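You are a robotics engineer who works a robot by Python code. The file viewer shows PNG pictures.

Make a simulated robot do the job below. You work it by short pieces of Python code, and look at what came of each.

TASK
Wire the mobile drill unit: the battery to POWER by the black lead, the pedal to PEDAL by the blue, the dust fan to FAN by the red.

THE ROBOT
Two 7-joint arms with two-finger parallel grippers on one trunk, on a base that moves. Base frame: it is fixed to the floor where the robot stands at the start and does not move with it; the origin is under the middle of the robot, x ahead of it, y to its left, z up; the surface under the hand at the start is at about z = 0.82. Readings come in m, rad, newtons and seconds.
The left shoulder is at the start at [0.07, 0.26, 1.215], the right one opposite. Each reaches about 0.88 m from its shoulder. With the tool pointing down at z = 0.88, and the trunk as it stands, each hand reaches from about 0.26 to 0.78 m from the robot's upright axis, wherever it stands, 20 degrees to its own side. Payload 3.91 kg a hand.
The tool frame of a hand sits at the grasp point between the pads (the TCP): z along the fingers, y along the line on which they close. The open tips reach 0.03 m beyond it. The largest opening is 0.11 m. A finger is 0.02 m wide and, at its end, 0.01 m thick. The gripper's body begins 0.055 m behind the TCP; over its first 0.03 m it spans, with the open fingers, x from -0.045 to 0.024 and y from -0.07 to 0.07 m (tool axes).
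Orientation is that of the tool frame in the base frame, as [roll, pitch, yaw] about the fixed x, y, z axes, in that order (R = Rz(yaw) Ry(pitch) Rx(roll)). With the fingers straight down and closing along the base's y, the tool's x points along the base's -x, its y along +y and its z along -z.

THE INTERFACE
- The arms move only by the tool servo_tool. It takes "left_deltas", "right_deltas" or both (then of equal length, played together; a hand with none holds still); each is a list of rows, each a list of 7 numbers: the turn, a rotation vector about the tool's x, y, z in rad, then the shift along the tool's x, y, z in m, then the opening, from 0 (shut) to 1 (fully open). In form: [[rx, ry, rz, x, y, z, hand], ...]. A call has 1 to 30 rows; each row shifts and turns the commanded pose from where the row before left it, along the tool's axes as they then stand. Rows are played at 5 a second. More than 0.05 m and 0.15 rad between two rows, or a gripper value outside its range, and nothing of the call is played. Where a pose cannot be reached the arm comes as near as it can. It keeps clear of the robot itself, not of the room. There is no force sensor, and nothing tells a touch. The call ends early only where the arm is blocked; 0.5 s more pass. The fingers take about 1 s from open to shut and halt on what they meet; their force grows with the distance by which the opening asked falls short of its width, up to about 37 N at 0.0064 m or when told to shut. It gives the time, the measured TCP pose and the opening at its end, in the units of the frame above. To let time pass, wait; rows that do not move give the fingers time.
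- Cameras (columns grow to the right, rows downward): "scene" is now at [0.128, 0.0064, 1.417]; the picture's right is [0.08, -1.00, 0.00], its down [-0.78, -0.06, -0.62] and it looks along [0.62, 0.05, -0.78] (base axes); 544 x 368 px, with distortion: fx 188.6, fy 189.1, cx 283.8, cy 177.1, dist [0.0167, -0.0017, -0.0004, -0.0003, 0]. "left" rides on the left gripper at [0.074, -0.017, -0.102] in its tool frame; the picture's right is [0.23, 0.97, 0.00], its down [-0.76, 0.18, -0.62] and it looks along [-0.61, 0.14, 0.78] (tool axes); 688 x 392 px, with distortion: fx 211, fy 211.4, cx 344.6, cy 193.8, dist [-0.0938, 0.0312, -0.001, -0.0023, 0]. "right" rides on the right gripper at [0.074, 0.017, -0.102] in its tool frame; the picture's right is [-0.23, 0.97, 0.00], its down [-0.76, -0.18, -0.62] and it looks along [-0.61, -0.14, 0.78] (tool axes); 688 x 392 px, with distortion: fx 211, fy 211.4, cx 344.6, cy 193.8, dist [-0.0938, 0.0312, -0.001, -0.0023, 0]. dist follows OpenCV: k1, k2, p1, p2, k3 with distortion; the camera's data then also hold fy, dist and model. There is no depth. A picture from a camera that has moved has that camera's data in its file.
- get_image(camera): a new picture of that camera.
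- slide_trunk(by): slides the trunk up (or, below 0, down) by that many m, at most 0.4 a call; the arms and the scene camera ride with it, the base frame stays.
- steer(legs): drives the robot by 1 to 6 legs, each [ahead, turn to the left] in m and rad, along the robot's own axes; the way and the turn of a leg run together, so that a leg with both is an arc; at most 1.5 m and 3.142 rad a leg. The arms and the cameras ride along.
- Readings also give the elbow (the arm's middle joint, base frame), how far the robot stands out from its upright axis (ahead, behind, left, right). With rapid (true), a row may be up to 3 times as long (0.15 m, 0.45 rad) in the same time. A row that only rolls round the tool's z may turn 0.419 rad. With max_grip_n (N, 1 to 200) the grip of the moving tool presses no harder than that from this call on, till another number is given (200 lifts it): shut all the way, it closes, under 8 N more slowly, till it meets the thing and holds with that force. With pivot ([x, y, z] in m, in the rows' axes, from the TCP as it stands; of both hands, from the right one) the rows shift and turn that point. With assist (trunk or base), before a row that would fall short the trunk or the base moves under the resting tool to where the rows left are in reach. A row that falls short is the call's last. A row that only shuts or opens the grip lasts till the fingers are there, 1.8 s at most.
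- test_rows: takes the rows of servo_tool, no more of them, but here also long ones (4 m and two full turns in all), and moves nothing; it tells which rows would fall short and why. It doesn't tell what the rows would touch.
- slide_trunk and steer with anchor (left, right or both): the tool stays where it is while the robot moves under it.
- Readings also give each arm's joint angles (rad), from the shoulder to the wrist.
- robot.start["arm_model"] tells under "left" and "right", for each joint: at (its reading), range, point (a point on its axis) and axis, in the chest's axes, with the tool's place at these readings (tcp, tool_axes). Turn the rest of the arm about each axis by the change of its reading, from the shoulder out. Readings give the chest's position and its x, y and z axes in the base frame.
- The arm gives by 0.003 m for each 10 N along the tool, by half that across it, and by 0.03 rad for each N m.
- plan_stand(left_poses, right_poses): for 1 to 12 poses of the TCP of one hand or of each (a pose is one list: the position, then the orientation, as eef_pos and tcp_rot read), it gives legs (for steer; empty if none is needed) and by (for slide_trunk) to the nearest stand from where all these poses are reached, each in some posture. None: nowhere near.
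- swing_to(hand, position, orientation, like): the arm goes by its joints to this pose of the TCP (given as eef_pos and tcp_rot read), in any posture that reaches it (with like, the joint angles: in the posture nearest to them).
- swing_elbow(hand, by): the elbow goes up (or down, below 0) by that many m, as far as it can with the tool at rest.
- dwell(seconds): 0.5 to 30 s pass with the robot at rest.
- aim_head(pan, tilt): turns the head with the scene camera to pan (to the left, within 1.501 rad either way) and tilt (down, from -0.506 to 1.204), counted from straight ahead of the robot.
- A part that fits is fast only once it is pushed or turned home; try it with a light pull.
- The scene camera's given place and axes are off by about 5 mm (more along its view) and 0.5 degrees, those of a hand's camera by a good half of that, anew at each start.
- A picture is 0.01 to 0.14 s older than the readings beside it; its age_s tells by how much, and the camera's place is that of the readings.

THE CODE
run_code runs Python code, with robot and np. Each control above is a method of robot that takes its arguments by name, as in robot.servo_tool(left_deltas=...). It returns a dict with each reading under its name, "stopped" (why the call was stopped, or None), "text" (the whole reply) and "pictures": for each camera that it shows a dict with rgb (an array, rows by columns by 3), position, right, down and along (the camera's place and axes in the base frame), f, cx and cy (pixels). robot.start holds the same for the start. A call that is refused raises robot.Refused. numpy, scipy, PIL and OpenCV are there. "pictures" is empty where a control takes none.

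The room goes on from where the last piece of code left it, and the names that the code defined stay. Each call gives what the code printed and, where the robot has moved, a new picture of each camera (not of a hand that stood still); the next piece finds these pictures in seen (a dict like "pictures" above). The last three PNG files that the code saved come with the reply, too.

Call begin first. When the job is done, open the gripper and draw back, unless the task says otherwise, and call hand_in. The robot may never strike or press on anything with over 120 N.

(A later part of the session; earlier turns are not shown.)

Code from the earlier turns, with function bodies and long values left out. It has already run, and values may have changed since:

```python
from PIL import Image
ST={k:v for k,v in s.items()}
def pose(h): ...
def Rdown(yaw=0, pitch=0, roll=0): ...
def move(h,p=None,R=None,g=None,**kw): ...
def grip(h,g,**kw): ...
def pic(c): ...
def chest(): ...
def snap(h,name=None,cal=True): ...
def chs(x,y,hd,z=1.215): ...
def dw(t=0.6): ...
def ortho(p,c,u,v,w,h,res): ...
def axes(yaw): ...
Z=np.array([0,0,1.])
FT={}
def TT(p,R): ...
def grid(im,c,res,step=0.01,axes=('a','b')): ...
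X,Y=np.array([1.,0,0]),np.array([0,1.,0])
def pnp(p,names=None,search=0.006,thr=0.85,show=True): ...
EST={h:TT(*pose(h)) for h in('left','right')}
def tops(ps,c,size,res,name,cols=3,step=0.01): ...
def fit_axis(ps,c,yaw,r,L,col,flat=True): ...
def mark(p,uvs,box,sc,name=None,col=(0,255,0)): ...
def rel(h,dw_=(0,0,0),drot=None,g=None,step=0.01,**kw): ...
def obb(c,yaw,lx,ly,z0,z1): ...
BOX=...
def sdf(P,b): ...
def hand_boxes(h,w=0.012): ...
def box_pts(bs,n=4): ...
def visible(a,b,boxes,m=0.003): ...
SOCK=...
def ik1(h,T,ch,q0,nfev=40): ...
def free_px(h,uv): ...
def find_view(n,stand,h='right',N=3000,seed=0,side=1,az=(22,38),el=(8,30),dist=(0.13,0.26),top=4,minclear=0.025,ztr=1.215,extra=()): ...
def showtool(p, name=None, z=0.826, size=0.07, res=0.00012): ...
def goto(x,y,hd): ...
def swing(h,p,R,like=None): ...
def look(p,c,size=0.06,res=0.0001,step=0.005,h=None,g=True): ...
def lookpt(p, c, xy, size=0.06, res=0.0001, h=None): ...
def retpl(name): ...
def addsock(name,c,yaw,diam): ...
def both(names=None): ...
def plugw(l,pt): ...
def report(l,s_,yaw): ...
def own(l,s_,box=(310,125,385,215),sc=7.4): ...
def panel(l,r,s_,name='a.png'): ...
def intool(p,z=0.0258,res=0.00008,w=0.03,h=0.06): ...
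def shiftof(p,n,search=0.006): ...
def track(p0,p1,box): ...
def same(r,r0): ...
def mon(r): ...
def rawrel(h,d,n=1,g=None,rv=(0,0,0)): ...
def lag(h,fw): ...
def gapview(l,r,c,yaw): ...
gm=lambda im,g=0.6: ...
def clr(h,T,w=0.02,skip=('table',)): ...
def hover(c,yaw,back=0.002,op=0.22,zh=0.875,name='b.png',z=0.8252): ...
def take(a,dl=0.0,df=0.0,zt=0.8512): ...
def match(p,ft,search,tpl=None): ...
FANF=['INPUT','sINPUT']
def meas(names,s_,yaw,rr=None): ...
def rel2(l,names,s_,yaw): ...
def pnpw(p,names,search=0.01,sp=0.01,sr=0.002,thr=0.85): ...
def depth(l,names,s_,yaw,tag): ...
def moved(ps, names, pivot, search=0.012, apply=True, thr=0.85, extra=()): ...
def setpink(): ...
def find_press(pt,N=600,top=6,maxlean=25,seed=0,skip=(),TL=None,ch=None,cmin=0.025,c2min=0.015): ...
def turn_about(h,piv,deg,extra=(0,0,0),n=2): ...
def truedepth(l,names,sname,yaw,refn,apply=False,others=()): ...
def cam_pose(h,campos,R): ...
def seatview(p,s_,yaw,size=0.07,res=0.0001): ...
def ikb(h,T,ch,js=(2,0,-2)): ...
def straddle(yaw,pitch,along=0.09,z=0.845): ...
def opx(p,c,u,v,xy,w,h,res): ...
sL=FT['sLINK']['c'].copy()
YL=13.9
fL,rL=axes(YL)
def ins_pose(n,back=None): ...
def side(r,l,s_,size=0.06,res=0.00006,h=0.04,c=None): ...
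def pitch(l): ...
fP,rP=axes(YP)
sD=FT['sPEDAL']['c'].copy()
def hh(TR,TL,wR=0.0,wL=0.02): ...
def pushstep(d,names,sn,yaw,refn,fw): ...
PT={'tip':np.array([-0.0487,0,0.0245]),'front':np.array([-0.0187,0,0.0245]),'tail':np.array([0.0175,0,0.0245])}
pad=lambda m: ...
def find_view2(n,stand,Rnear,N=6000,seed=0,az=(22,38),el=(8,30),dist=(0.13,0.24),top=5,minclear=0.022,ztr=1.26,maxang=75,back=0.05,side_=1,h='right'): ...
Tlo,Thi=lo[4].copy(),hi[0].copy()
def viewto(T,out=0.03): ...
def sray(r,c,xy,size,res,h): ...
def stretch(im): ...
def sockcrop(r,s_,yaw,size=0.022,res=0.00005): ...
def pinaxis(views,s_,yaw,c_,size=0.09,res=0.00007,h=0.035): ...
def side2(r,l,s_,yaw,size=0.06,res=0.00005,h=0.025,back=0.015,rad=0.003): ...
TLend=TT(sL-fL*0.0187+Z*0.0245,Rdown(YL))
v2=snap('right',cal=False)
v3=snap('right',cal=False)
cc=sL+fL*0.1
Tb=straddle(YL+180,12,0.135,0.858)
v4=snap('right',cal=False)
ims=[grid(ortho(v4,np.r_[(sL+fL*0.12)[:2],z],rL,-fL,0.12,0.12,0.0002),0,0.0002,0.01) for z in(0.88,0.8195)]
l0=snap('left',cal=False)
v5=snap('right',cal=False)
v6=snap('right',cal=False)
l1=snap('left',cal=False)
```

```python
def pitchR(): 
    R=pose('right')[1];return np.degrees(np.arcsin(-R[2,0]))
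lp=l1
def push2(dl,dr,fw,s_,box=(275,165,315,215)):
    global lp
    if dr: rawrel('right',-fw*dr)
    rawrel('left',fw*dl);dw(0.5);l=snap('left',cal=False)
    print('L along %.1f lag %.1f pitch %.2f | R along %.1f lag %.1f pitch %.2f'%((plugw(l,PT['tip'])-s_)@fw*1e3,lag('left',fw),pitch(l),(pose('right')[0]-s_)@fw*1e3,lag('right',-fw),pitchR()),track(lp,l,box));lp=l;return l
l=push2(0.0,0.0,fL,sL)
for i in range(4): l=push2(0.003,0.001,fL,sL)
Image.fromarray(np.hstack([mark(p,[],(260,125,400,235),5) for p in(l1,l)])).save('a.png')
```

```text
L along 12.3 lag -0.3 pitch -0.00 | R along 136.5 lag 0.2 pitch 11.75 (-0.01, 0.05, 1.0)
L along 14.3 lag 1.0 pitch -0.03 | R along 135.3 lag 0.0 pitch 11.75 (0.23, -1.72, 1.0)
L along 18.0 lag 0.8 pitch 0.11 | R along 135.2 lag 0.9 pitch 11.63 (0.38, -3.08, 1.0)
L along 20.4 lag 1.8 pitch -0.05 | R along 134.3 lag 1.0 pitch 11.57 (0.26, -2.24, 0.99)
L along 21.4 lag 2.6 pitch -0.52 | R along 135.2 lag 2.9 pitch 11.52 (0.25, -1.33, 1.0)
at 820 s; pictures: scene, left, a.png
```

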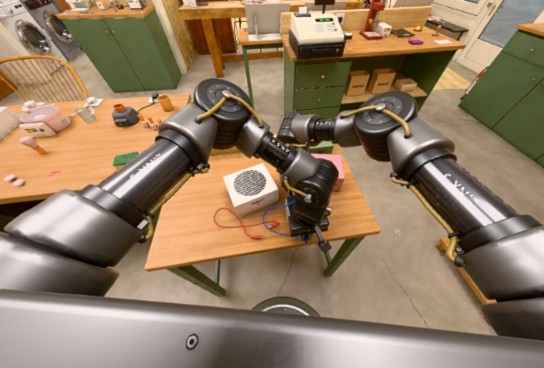

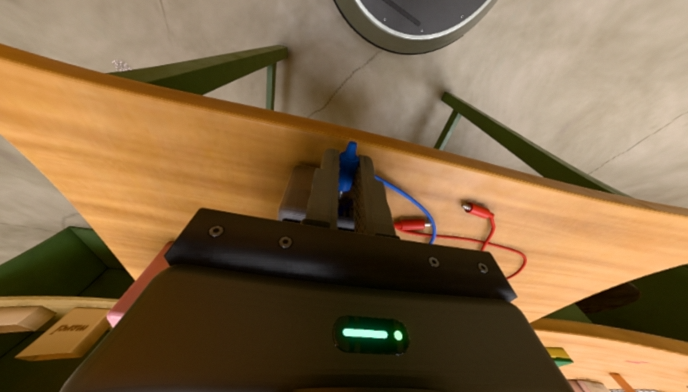

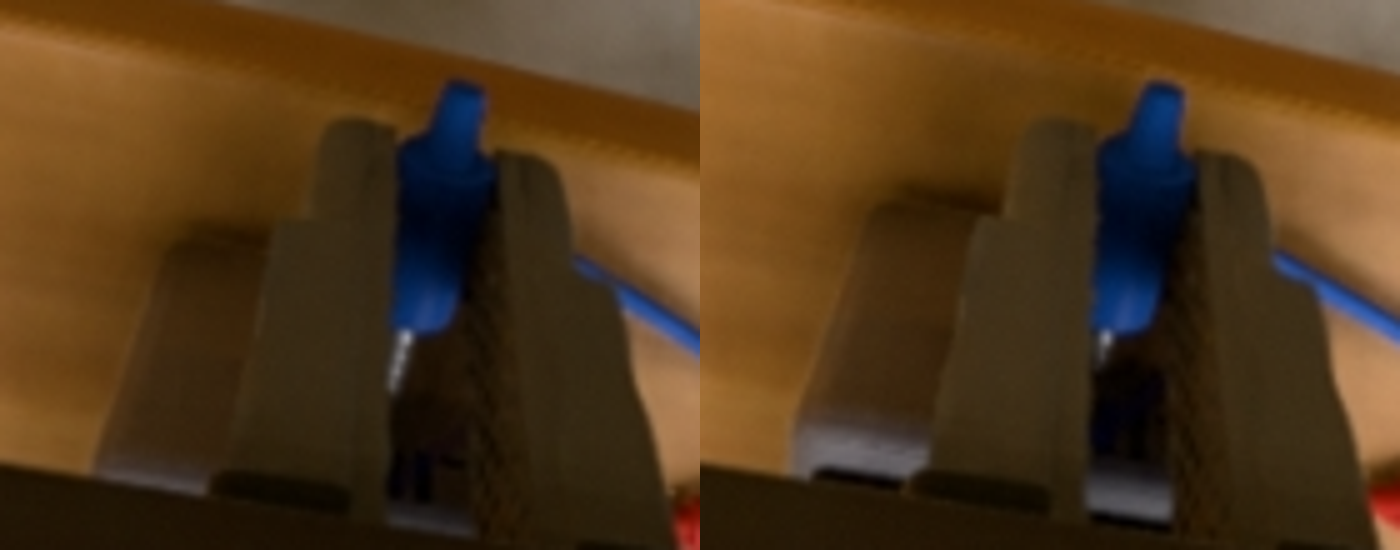

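```python
ims=[]
for i in range(5):
    l=push2(0.0025,0.001,fL,sL,(278,150,312,215));ims.append(own(l,sL,(275,135,385,230),3.4))
Image.fromarray(np.hstack(ims)).save('a.png')
```

```text
L along 21.3 lag 4.8 pitch -0.58 | R along 135.0 lag 3.7 pitch 11.06 (0.11, -0.86, 1.0)
L along 25.4 lag 4.1 pitch -0.41 | R along 134.1 lag 3.8 pitch 11.29 (0.57, -3.6, 0.99)
L along 27.1 lag 4.3 pitch -0.52 | R along 131.7 lag 2.4 pitch 11.29 (0.95, -4.48, 0.99)
L along 29.1 lag 4.4 pitch -0.58 | R along 132.3 lag 4.0 pitch 11.17 (0.29, -2.27, 0.99)
L along 29.7 lag 6.6 pitch -1.31 | R along 132.0 lag 4.7 pitch 10.89 (0.17, 0.04, 0.99)
at 828 s; pictures: scene, left, a.png
```

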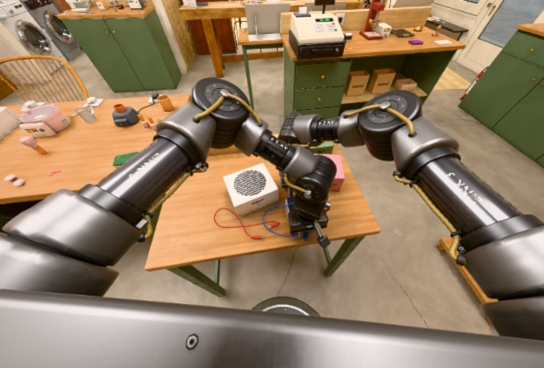

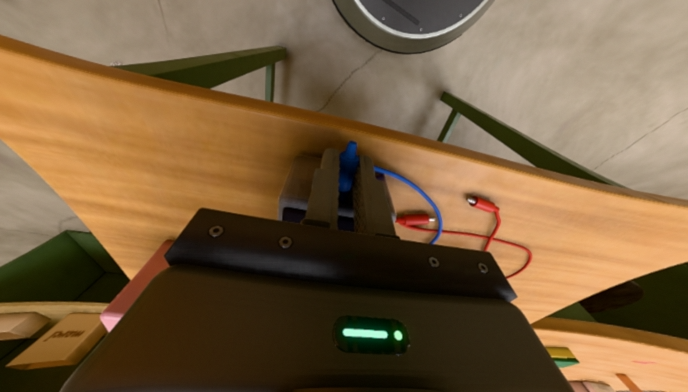

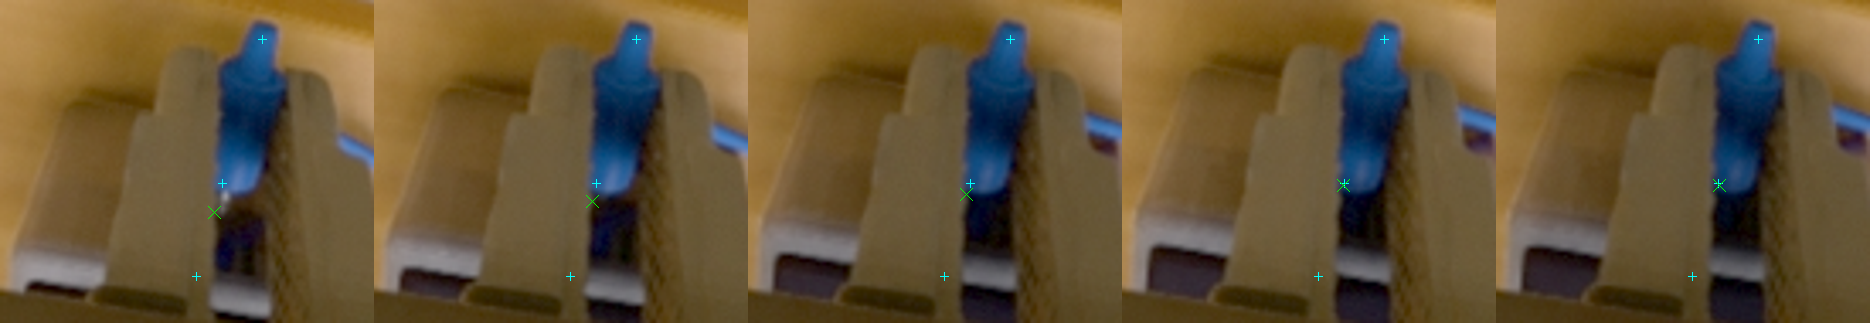

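```python
l=push2(0.002,0.001,fL,sL,(278,150,312,215))
l=push2(-0.004,-0.003,fL,sL,(278,150,312,215))
l=push2(-0.004,-0.003,fL,sL,(278,150,312,215))
rawrel('right',fL*0.003);dw(0.5)
rel('right',[0,0,0.05],step=0.015) 
move('right',[0.585,-0.115,1.03],None)
grip('right',0.0)
move('right',[0.58,-0.33,1.03],Rdown(150,5,-10),rstep=0.14)
l=push2(0,0,fL,sL,(278,150,312,215))
```

```text
L along 29.6 lag 8.4 pitch -1.44 | R along 132.3 lag 6.0 pitch 10.66 (-0.07, 0.07, 1.0)
L along 31.7 lag 2.5 pitch -0.94 | R along 132.8 lag 3.5 pitch 11.06 (-0.02, 0.21, 1.0)
L along 29.5 lag 1.9 pitch -0.48 | R along 133.6 lag 1.3 pitch 11.86 (-0.07, 0.29, 1.0)
right at [ 0.5836 -0.1095  0.9374] err mm [ 0.2 -1.   0.2] deg [-0.06  0.01  0.1 ] w 0.0267 q [ 1.67 -0.16 -2.1   1.14 -1.21  0.5  -0.52]
right at [ 0.5852 -0.1157  1.0301] err mm [ 0.2 -0.7  0.1] deg [-0.08  0.12  0.09] w 0.0267 q [ 1.88 -0.13 -2.09  1.25 -1.23  0.66 -0.48]
width 0.0
right at [ 0.5811 -0.3294  1.0295] err mm [ 1.1  0.6 -0.5] deg [-0.13 -0.01 -0.01] w 0.0 q [ 1.85  0.65 -1.93  1.83 -1.15  0.23  0.16]
L along 31.0 lag -0.5 pitch -0.22 | R along 79.7 lag 0.6 pitch 4.81 (0.05, 0.43, 0.94)
at 839 s; pictures: scene, right
```

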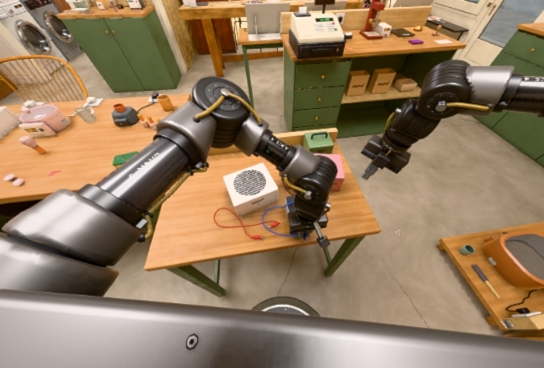

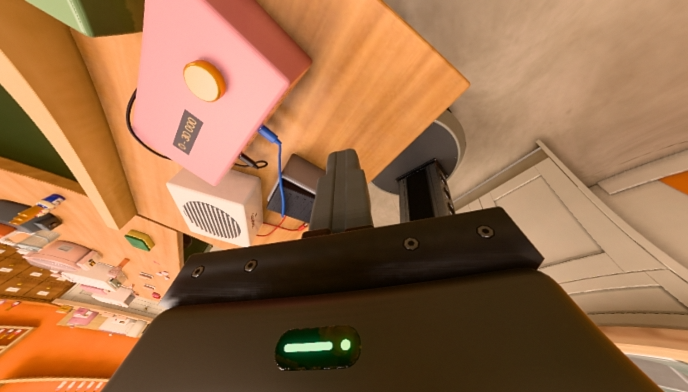

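```python
Tg=Tlo.copy();Tg[:3,3]+=fL*0.062+rL*0.012;print(clr('right',Tg,0.0,skip=()),hh(Tg,EST['left']))
move('right',Tg[:3,3]+rL*0.08+Z*0.05,Tg[:3,:3],rstep=0.14);move('right',Tg[:3,3],None,step=0.02);dw()
g0=snap('right',cal=False);l=snap('left',cal=False);im0=side2(g0,l,sL,YL,res=0.00007,size=0.07,h=0.03,back=0.01)
l=push2(-0.003,0,fL,sL,(278,150,312,215));g1=same(snap('right',cal=False),g0);im1=side2(g1,l,sL,YL,res=0.00007,size=0.07,h=0.03,back=0.01)
Image.fromarray(np.vstack([im0,im1])).save('a.png')
```

```text
{'table': 32.7, 'pink': 38.5} 0.036391439465980904
right at [ 0.5672 -0.3146  0.9571] err mm [0.9 0.  1.5] deg [-0.16 -0.12 -0.03] w 0.0 q [ 1.08  1.03 -1.51  1.8  -0.39  0.37  1.28]
right at [ 0.5452 -0.2382  0.9069] err mm [-1.9 -1.2  1.3] deg [-0.16 -0.21  0.01] w 0.0 q [ 0.96  0.88 -1.52  1.82 -0.31  0.18  1.23]
L along 30.0 lag -2.1 pitch 0.01 | R along 68.1 lag -0.4 pitch 58.04 (-0.12, 0.19, 1.0)
at 845 s; pictures: scene, right, a.png
```

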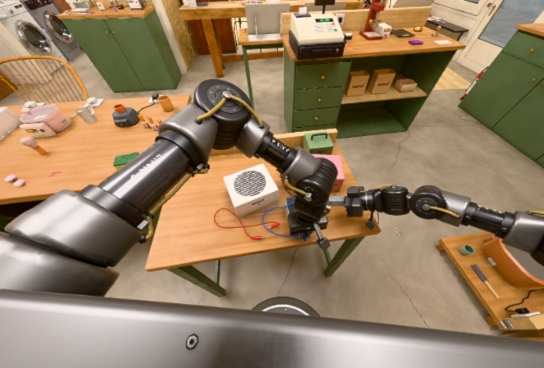

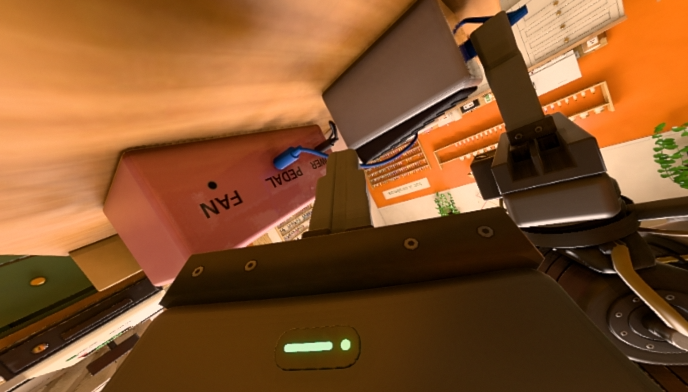

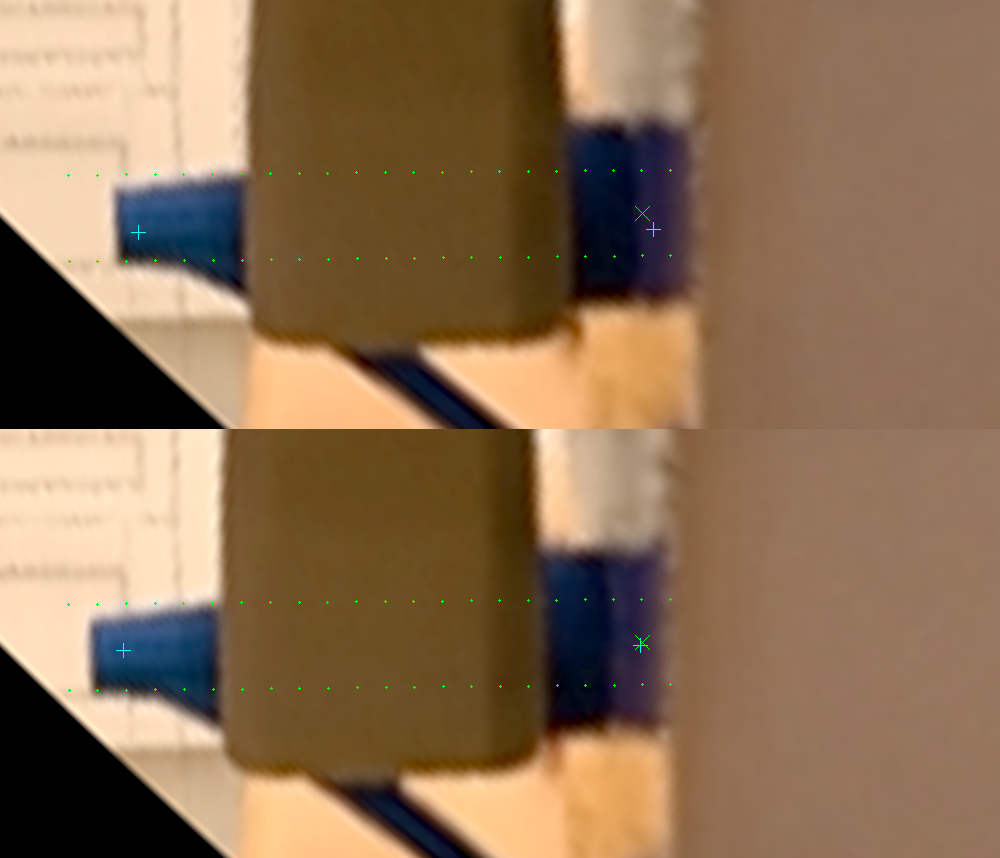

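```python
rawrel('left',fL*0.003);dw(0.5);rawrel('left',-fL*0.001)
grip('left',0.25);dw(0.5);g2=same(snap('right',cal=False),g0)
rawrel('left',Z*0.02-fL*0.002,2)
rel('left',[-0.005,0,0.09]);dw();g3=same(snap('right',cal=False),g0);l=snap('left',cal=False)
Image.fromarray(np.vstack([gm(look(g,sL-fL*0.01,0.07,0.00007,h=0.03,g=False),0.7) for g in(g2,g3)])).save('a.png')
```

```text
width 0.0274
left at [ 0.4273 -0.1455  0.9928] err mm [ 0.6 -0.6 -0.3] deg [ 0.35  0.25 -0.07] w 0.0274 q [ 1.82 -0.18 -1.89  1.9  -1.16  0.13 -2.41]
at 852 s; pictures: scene, left, a.png
```

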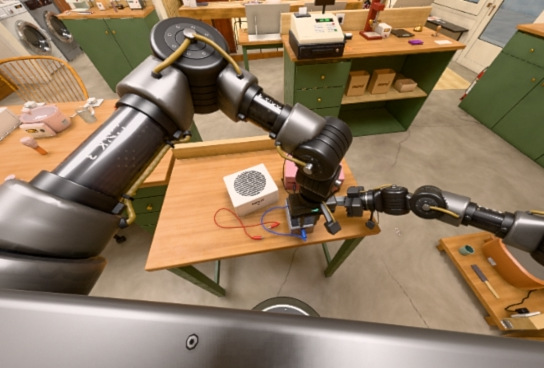

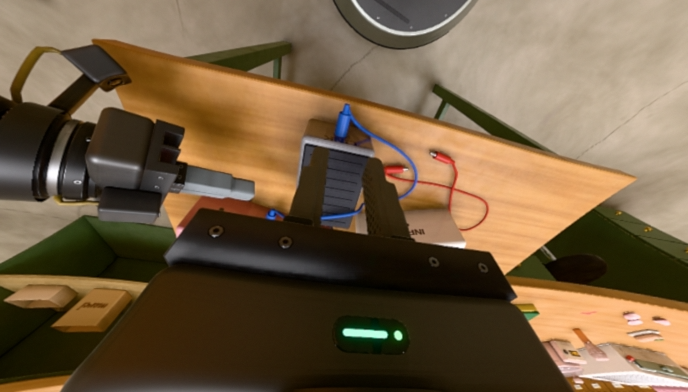

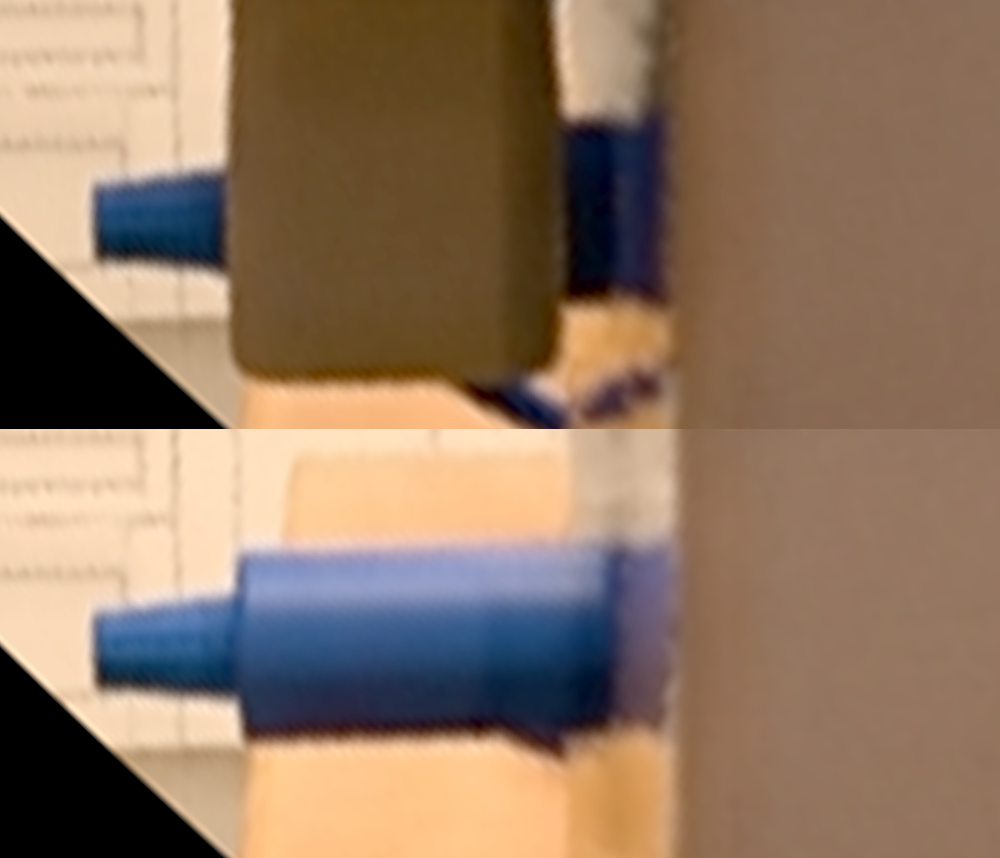

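```python
move('right',pose('right')[0]+rL*0.09+Z*0.06,None)
move('right',[0.56,-0.42,1.06],Rdown(140,0,-10),rstep=0.14)
move('left',[0.47,-0.04,1.0],Rdown(14));dw();a=snap('left',cal=False)
move('left',[0.50,0.06,0.99],Rdown(14));dw();b=snap('left',cal=False)
for p in(a,b): pnp(p,FANF,0.004)
tops([a,b],np.array([0.47,0.02,0.825]),0.34,0.0004,'a.png',2,step=0.05)
```

```text
right at [ 0.5648 -0.3261  0.9672] err mm [-2.   0.4  0.8] deg [-0.12 -0.15  0.01] w 0.0 q [ 1.07  1.06 -1.45  1.8  -0.44  0.39  1.27]
right at [ 0.5623 -0.4214  1.0588] err mm [ 2.3 -1.4 -1.2] deg [-0.06  0.2   0.47] w 0.0 q [ 1.96  0.87 -1.94  1.95 -1.24  0.17  0.21]
left at [ 0.4705 -0.0399  1.0007] err mm [0.5 0.1 0.7] deg [0.24 0.36 0.01] w 0.0274 q [ 1.86  0.12 -1.93  2.04 -1.16  0.12 -2.58]
left at [0.501  0.0587 0.99  ] err mm [ 1.  -1.3  0. ] deg [0.24 0.36 0.01] w 0.0274 q [ 1.87  0.37 -2.03  2.08 -1.14  0.09 -2.81]
no features
pnp [('INPUT', 0.92), ('sINPUT', 0.96)] shift mm [0.1  0.22 0.01] mrad [-0.1  0.1  0. ] rms 0.04
Traceback (most recent call last):
  File "code141", line 6, in <module>
    tops([a,b],np.array([0.47,0.02,0.825]),0.34,0.0004,'a.png',2,step=0.05)
    ~~~~^^^^^^^^^^^^^^^^^^^^^^^^^^^^^^^^^^^^^^^^^^^^^^^^^^^^^^^^^^^^^^^^^^^
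  File "code18", line 3, in tops
    ims=[grid(ortho(p,c,-Y,-X,size,size,res),0,res,step) for p in ps];sheet(ims,name,cols)
                           ^^
TypeError: bad operand type for unary -: 'list'
at 861 s; pictures: scene, right, left
```

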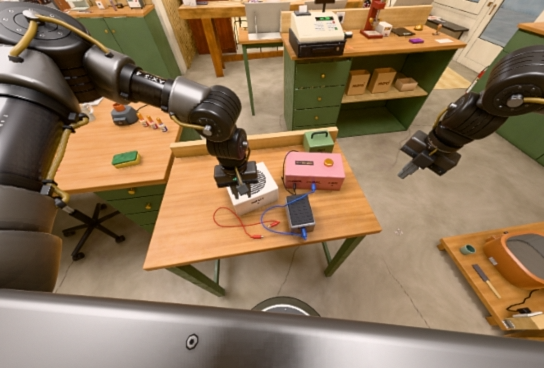

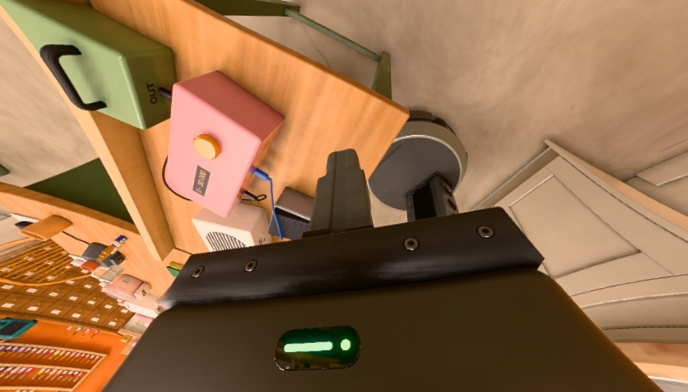

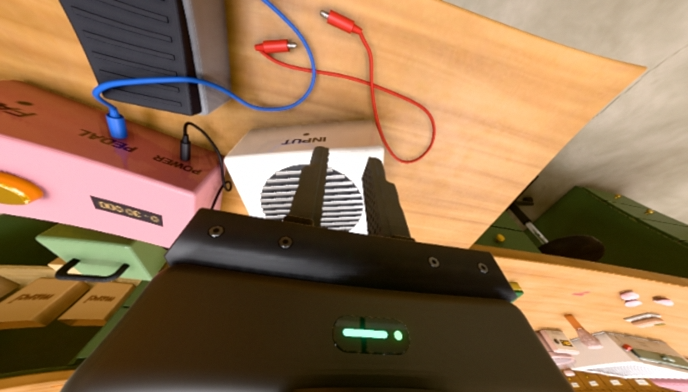

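```python
X=np.array([1.,0,0]);print(Y,Z)
tops([a,b],np.array([0.47,0.02,0.825]),0.34,0.0004,'a.png',2,step=0.05)
```

```text
[0. 1. 0.] [0. 0. 1.]
at 861 s; pictures: a.png
```

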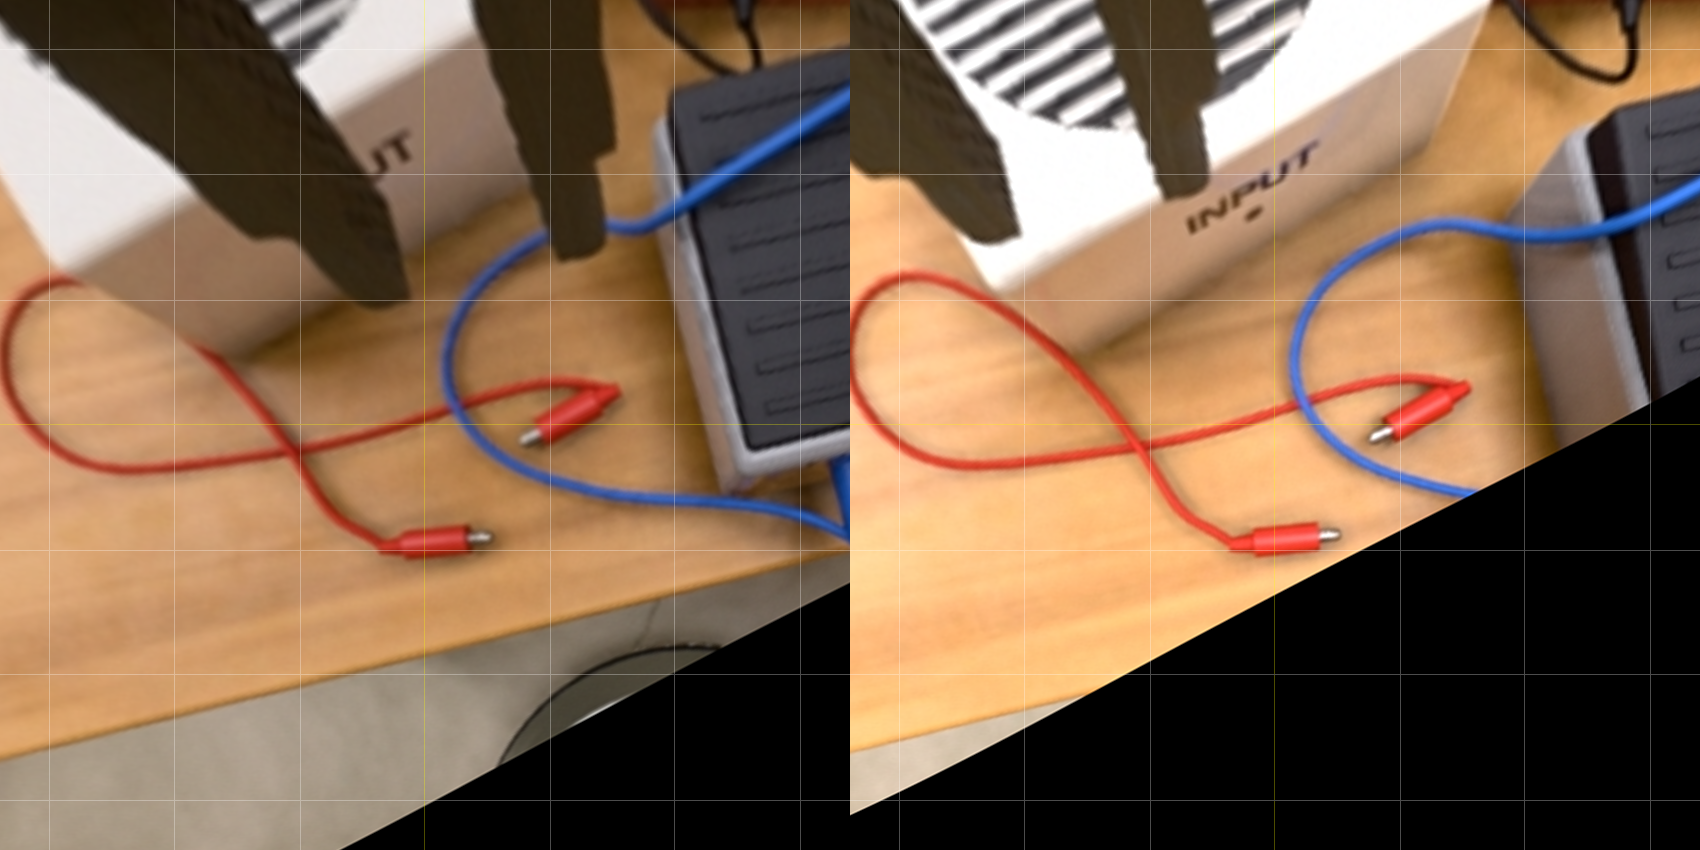

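```python
sI=FT['sINPUT']['c'].copy();YI=SOCK['INPUT'][1];fI,rI=axes(YI);print(sI,YI,BOX['fan'])
PT={'tip':np.array([-0.025,0,0.026]),'front':np.array([-0.016,0,0.026]),'tail':np.array([0.02,0,0.026])}
def back_pose(s_,yaw,along,pit=12,z=0.86,lat=0.0,dyaw=0):
    f_,r_=axes(yaw);R=Rdown(yaw+180+dyaw,pit);p=s_+f_*along+r_*lat;p[2]=z;return TT(p-R[:,2]*0.03,R)
Tpick=TT([0.423,0.017,0.8512],Rdown(274));TinsI=TT(sI-fI*0.03+Z*0.026,Rdown(YI))
Tbk=back_pose(sI,YI,0.147+0.012,8,0.87,0.0)
def bestik(h,T,ch,js): return max((ik1(h,T,ch,[1.6,0.2,-2,1.5,-1.1,0.3,j],25) for j in js),key=lambda z:z[0])
for st in[(0.0537,-0.101,0),(0.1,-0.1,10),(0.12,-0.12,20),(0.15,-0.1,10),(0.15,-0.05,0),(0.1,-0.02,0),(0.15,-0.15,25),(0.1,-0.15,20),(0.1,0.0,-10)]:
    ch=chs(*st,z=1.26);o=[bestik('left',Tpick,ch,(1.8,)),bestik('left',TinsI,ch,(-2.4,)),bestik('right',Tbk,ch,(-0.5,))]
    print(st,[(round(m,2),round(q[6],2)) for m,q in o])
```

```text
[0.5387 0.0276 0.8595] 31.5 (array([[ 0.8526, -0.5225,  0.    ,  0.6014],
       [ 0.5225,  0.8526,  0.    ,  0.0659],
       [ 0.    ,  0.    ,  1.    ,  0.8625],
       [ 0.    ,  0.    ,  0.    ,  1.    ]]), array([0.0735, 0.084 , 0.0425]))
(0.0537, -0.101, 0) [(np.float64(0.36), np.float64(1.88)), (np.float64(0.43), np.float64(-2.57)), (-1, np.float64(-0.87))]
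(0.1, -0.1, 10) [(np.float64(0.35), np.float64(1.9)), (np.float64(0.42), np.float64(-2.56)), (-1, np.float64(-0.59))]
(0.12, -0.12, 20) [(np.float64(0.32), np.float64(1.77)), (np.float64(0.29), np.float64(-2.67)), (-1, np.float64(-0.44))]
(0.15, -0.1, 10) [(np.float64(0.3), np.float64(2.09)), (np.float64(0.39), np.float64(-2.4)), (-1, np.float64(-0.71))]
(0.15, -0.05, 0) [(np.float64(0.26), np.float64(2.34)), (np.float64(0.38), np.float64(-2.19)), (-1, np.float64(-0.91))]
(0.1, -0.02, 0) [(np.float64(0.33), np.float64(2.14)), (np.float64(0.4), np.float64(-2.34)), (-1, np.float64(-0.89))]
(0.15, -0.15, 25) [(np.float64(0.33), np.float64(1.73)), (np.float64(0.29), np.float64(-2.7)), (np.float64(0.05), np.float64(-0.48))]
(0.1, -0.15, 20) [(np.float64(0.35), np.float64(1.65)), (np.float64(0.24), np.float64(-2.76)), (-1, np.float64(-0.43))]
(0.1, 0.0, -10) [(np.float64(0.34), np.float64(2.33)), (np.float64(0.39), np.float64(-2.18)), (-1, np.float64(-1.09))]
at 861 s; pictures: none, as the robot has not moved
```

```python
def back_cands(s_,yaw,depth,box,TL,N=400,seed=0,ztip=0.872,lats=(0,0.02),maxlean=35):
    rng=np.random.default_rng(seed);f_,r_=axes(yaw);out=[];P=box_pts(hand_boxes('right',0.0),6)
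    for i in range(N):
        zz=-Z-f_*np.tan(np.radians(rng.uniform(1,10)))-r_*np.tan(np.radians(rng.uniform(-10,maxlean)));zz/=np.linalg.norm(zz)
        a=rng.uniform(0,2*np.pi);x0=np.array([np.cos(a),np.sin(a),0]);x0-=zz*(x0@zz);x0/=np.linalg.norm(x0);R=np.c_[x0,np.cross(zz,x0),zz]
        p=s_+f_*(depth+0.02)+r_*rng.uniform(*lats);p[2]=ztip;T=TT(p-zz*0.03,R);W=P@R.T+T[:3,3]
        low=W[:,2]<BOX[box][0][2,3]+BOX[box][1][2];al=(W[low]-s_)@f_;sh=al.min()-depth;k=np.argmin(al)
        if W[low][k,2]>ztip+0.015: continue
        T[:3,3]-=f_*sh;W=W-f_*sh
        c2=min(sdf(W,b).min() for k_,b in BOX.items() if k_!=box);c3=sdf(W[(W-T[:3,3])@zz<-0.05],BOX[box]).min()
        c=min(sdf(W,(TL@T_,h_)).min() for T_,h_ in hand_boxes('left'))
        if c>0.025 and c2>0.015 and c3>0.012: out.append(T)
    return out
cb=back_cands(sI,YI,0.147,'fan',TT(sI-fI*0.012+Z*0.026,Rdown(YI)));print(len(cb))
import time
t0=time.time()
for st in[(0.0537,-0.101,0),(0.15,-0.1,10),(0.18,-0.12,20),(0.15,-0.05,10)]:
    ch=chs(*st,z=1.26);rs=[]
    for T in cb[:70]:
        yw=np.degrees(np.arctan2(-T[1,0],-T[0,0]))%360
        m,q=ik1('right',T,ch,[1.6,0.0,-2,1.1,-1.1,0.3,np.clip(np.radians(160-yw),-2.8,2.8)],25);rs.append((m,yw,q,T))
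    rs.sort(key=lambda z:-z[0]);print(st,round(bestik('left',TinsI,ch,(-2.4,))[0],2))
    for m,yw,q,T in rs[:3]: print('  ',round(m,2),round(yw),np.round(T[:3,2],2),np.round(q,2))
print(time.time()-t0)
```

```text
27
(0.0537, -0.101, 0) 0.43
   -1 213 [-0.06 -0.06 -1.  ] [ 1.52 -0.4  -1.96  0.7  -1.12  0.23 -0.95]
   -1 201 [-0.33  0.4  -0.86] [ 1.44 -0.4  -2.57  0.42 -0.12  1.08 -0.05]
   -1 231 [-0.14 -0.06 -0.99] [ 1.58 -0.4  -2.15  0.75 -0.97  0.47 -1.14]
(0.15, -0.1, 10) 0.39
   0.23 201 [-0.33  0.4  -0.86] [ 1.46 -0.17 -1.99  0.78 -0.89  0.67 -0.58]
   0.23 214 [-0.28  0.35 -0.89] [ 1.48 -0.17 -1.97  0.82 -0.94  0.57 -0.82]
   0.21 208 [-0.36  0.4  -0.84] [ 1.46 -0.19 -2.04  0.74 -0.85  0.74 -0.66]
(0.18, -0.12, 20) 0.3
   0.54 201 [-0.33  0.4  -0.86] [ 1.42  0.15 -1.78  1.2  -0.93  0.34 -0.43]
   0.53 208 [-0.36  0.4  -0.84] [ 1.41  0.13 -1.79  1.17 -0.93  0.39 -0.55]
   0.51 214 [-0.28  0.35 -0.89] [ 1.45  0.13 -1.81  1.24 -0.95  0.29 -0.63]
(0.15, -0.05, 10) 0.29
   0.4 201 [-0.33  0.4  -0.86] [ 1.45  0.   -1.88  0.99 -0.95  0.54 -0.61]
   0.4 214 [-0.28  0.35 -0.89] [ 1.47 -0.   -1.89  1.05 -0.97  0.46 -0.82]
   0.38 208 [-0.36  0.4  -0.84] [ 1.45 -0.02 -1.91  0.96 -0.94  0.59 -0.72]
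6.951913356781006
at 861 s; pictures: none, as the robot has not moved
```

```python
rel('left',[0,0,0.03])
goto(0.16,-0.11,15);print(ST['robot x, y, heading'],pose('left')[0],pose('right')[0])
stand=(ST['robot x, y, heading'][0],ST['robot x, y, heading'][1],np.degrees(ST['robot x, y, heading'][2]))
print(bestik('left',Tpick,chest(),(1.8,)),bestik('left',TinsI,chest(),(-2.4,)))
move('left',[0.50,0.08,1.02],Rdown(100),rstep=0.14)
move('left',[0.47,0.04,1.0],Rdown(190),rstep=0.14)
move('left',[0.44,0.01,0.96],Rdown(274),rstep=0.14);dw();c=snap('left',cal=False)
cR,yR=fit_axis([a,b,c],[0.4235,0.0152,0.825],274,0.0055,0.016,'red')
tops([c],np.array([0.4235,0.015,0.825]),0.1,0.00015,'a.png',1)
```

```text
left at [0.5017 0.0603 1.0191] err mm [ 1.4  0.7 -0.9] deg [0.2  0.14 0.01] w 0.0274 q [ 1.93  0.39 -2.    2.09 -1.16  0.15 -2.8 ]
[[0, -0.08146460025804592], [0.10668031683492508, 0], [0, 0.3462639880571956]]
base [0.1626, -0.1067, 0.266]
[0.1626, -0.1067, 0.266] [0.5515 0.1622 1.0195] [ 0.735  -0.2879  1.0587]
(np.float64(0.3129465189045286), array([ 1.494 , -0.0885, -2.1343,  2.1935, -1.1445, -0.3785,  2.0266])) (np.float64(0.35431505046644496), array([ 1.6286, -0.0471, -2.0773,  1.9741, -1.0751, -0.1383, -2.4558]))
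left at [0.4987 0.0783 1.0197] err mm [-1.3 -1.7 -0.3] deg [0.23 0.01 0.24] w 0.0274 q [ 1.89  0.2  -1.87  2.27 -1.2   0.1  -1.19]
left at [0.4687 0.0398 1.0003] err mm [-1.3 -0.2  0.3] deg [-0.09 -0.02  0.14] w 0.0274 q [ 1.85  0.07 -1.87  2.32 -1.18  0.02  0.56]
left at [0.4404 0.0107 0.9587] err mm [ 0.4  0.7 -1.3] deg [-0.13  0.2  -0.15] w 0.0274 q [ 1.76 -0.07 -1.92  2.33 -1.18 -0.1   2.14]
axis [0.424  0.0152 0.8175] yaw 275.5 pitch -0.0 rms 0.13 diam [np.float64(11.8), np.float64(12.0), np.float64(11.7)]
at 874 s; pictures: scene, right, left, a.png
```

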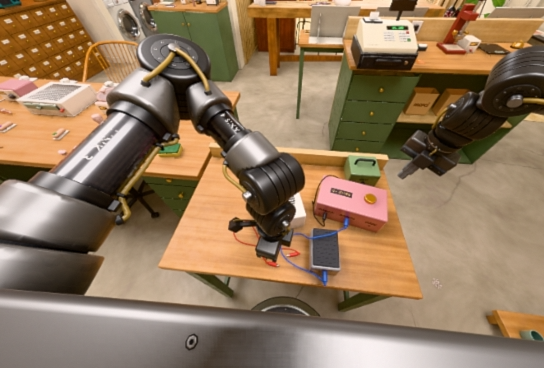

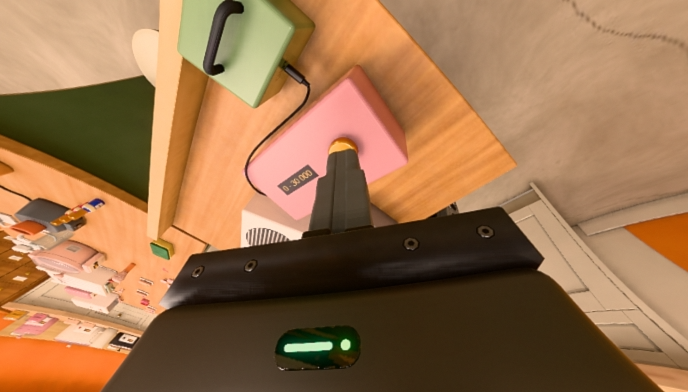

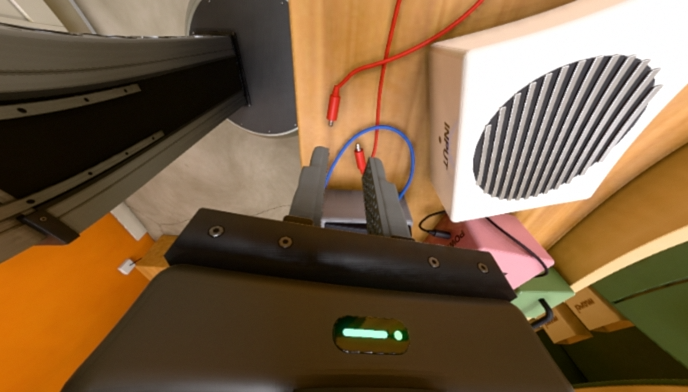

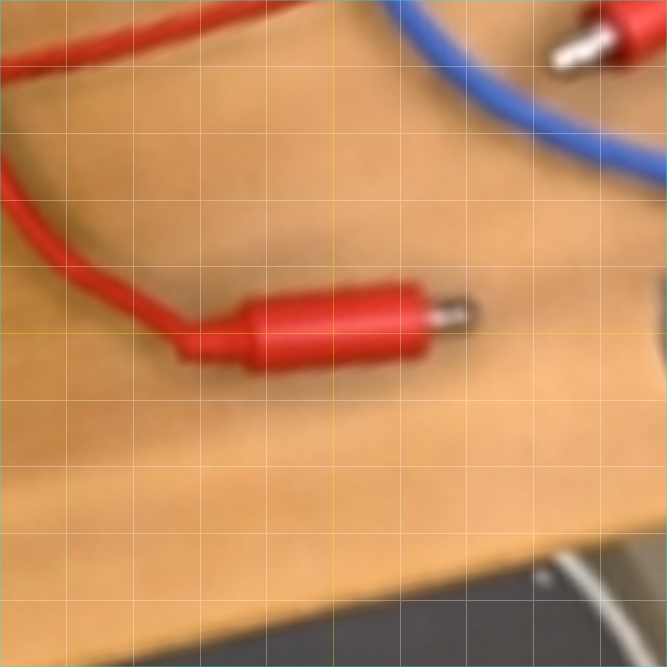

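```python
cR=np.array([0.4242,0.0150,0.825]);yR=275.5
print(clr('left',TT([*cR[:2],0.8512],Rdown(yR)),0.024))
h0=hover(cR,yR,back=0.002,op=0.22,z=0.825)
```

```text
{'fan': 30.7}
width 0.0245
left at [0.4255 0.0177 0.92  ] err mm [1.5 0.7 0. ] deg [ 0.09  0.27 -0.1 ] w 0.0245 q [ 1.66 -0.08 -2.    2.33 -1.18 -0.23  2.17]
left at [0.425  0.0181 0.8737] err mm [ 1.   1.1 -1.3] deg [-0.05  0.18 -0.07] w 0.0245 q [ 1.54 -0.08 -2.08  2.24 -1.18 -0.33  2.09]
[0.4242 0.0164 0.8751] [-0.0013  0.0001  0.0501  1.    ]
at 878 s; pictures: scene, left, b.png
```

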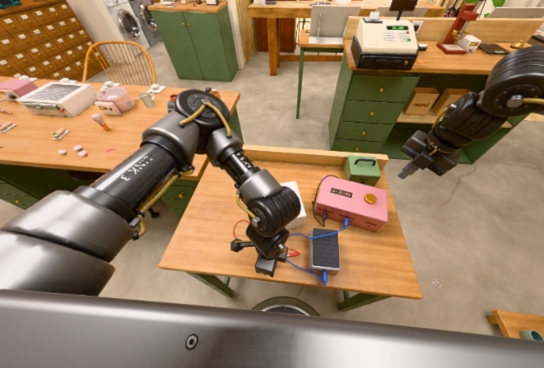

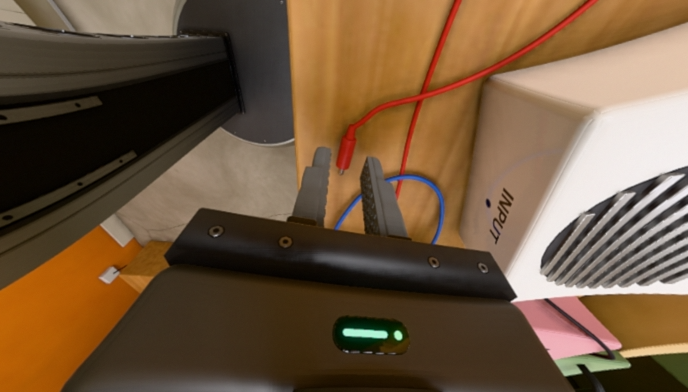

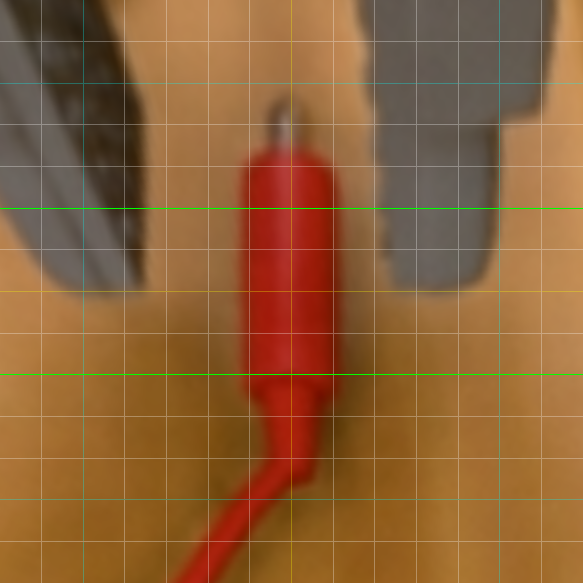

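```python
b0,b1,b2=take(h0,dl=0.0,df=-0.0015)
Image.fromarray(np.hstack([own(b,sD,(310,125,385,215),6) for b in(b0,b1,b2)])).save('a.png')
```

```text
left at [0.4231 0.0188 0.8514] err mm [-1.1 -0.   0.7] deg [-0.04  0.18 -0.11] w 0.0245 q [ 1.48 -0.07 -2.11  2.19 -1.17 -0.38  2.04]
width 0.0108
left at [0.4257 0.0175 0.8808] err mm [ 1.6 -1.3  0. ] deg [-0.09  0.1   0.02] w 0.0108 q [ 1.57 -0.08 -2.07  2.26 -1.17 -0.31  2.1 ]
at 883 s; pictures: scene, left, a.png
```

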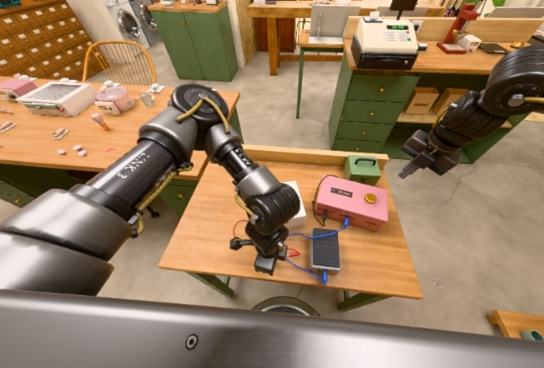

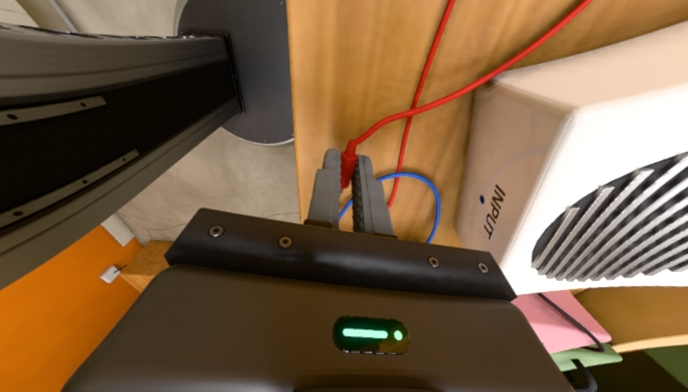

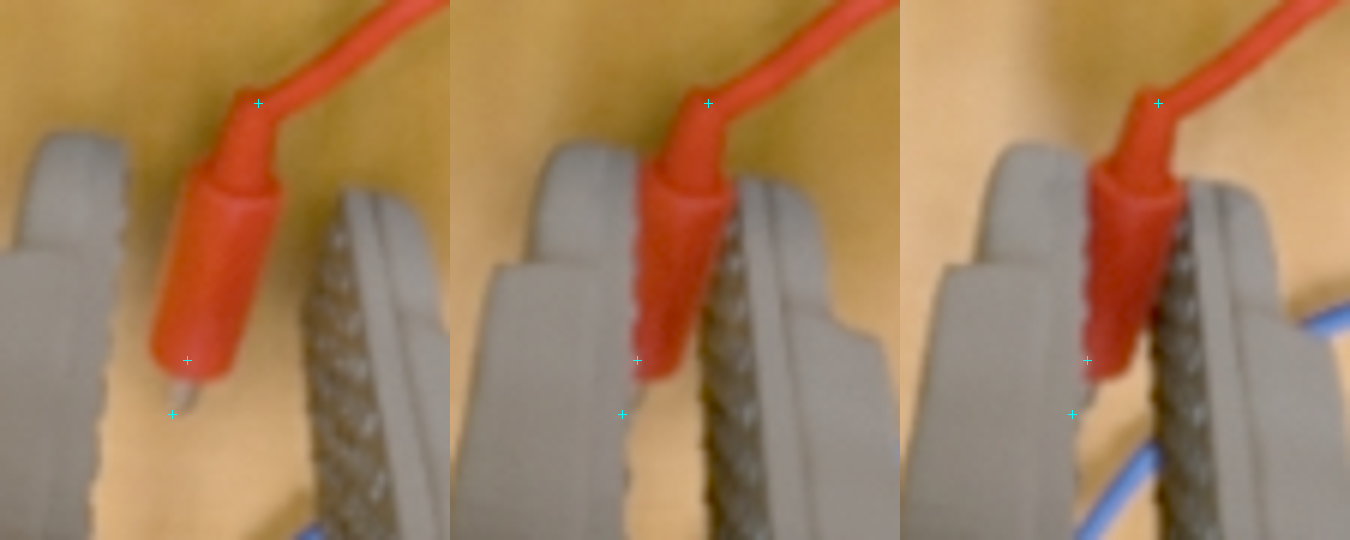

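```python
move('left',[0.44,0.06,1.0],None,step=0.015)
move('left',[0.445,0.075,1.01],Rdown(190),rstep=0.1);p1=pic('scene')
move('left',[0.46,0.085,1.01],Rdown(110),rstep=0.1)
move('left',[0.475,0.07,1.01],Rdown(YI),rstep=0.1);dw();p2=pic('scene');l=snap('left',cal=False)
Image.fromarray(np.hstack([mark(p,[],(190,170,350,300),5) for p in(p1,p2)])).save('a.png')
```

```text
left at [0.4394 0.0601 1.0004] err mm [-0.6  0.1  0.4] deg [0.03 0.1  0.02] w 0.0108 q [ 1.87  0.1  -1.88  2.45 -1.16 -0.02  2.13]
left at [0.4448 0.0744 1.0098] err mm [-0.2 -0.6 -0.2] deg [-0.12 -0.49 -0.2 ] w 0.0108 q [ 1.85  0.17 -1.82  2.48 -1.23  0.01  0.61]
left at [0.4588 0.0858 1.0119] err mm [-1.2  0.8  1.9] deg [ 0.02  0.11 -0.07] w 0.0108 q [ 1.86  0.21 -1.84  2.42 -1.22  0.03 -0.88]
left at [0.4744 0.0699 1.012 ] err mm [-0.6 -0.1  2. ] deg [-0.06  0.16 -0.01] w 0.0108 q [ 1.84  0.18 -1.81  2.35 -1.25  0.06 -2.28]
at 896 s; pictures: scene, left, a.png
```

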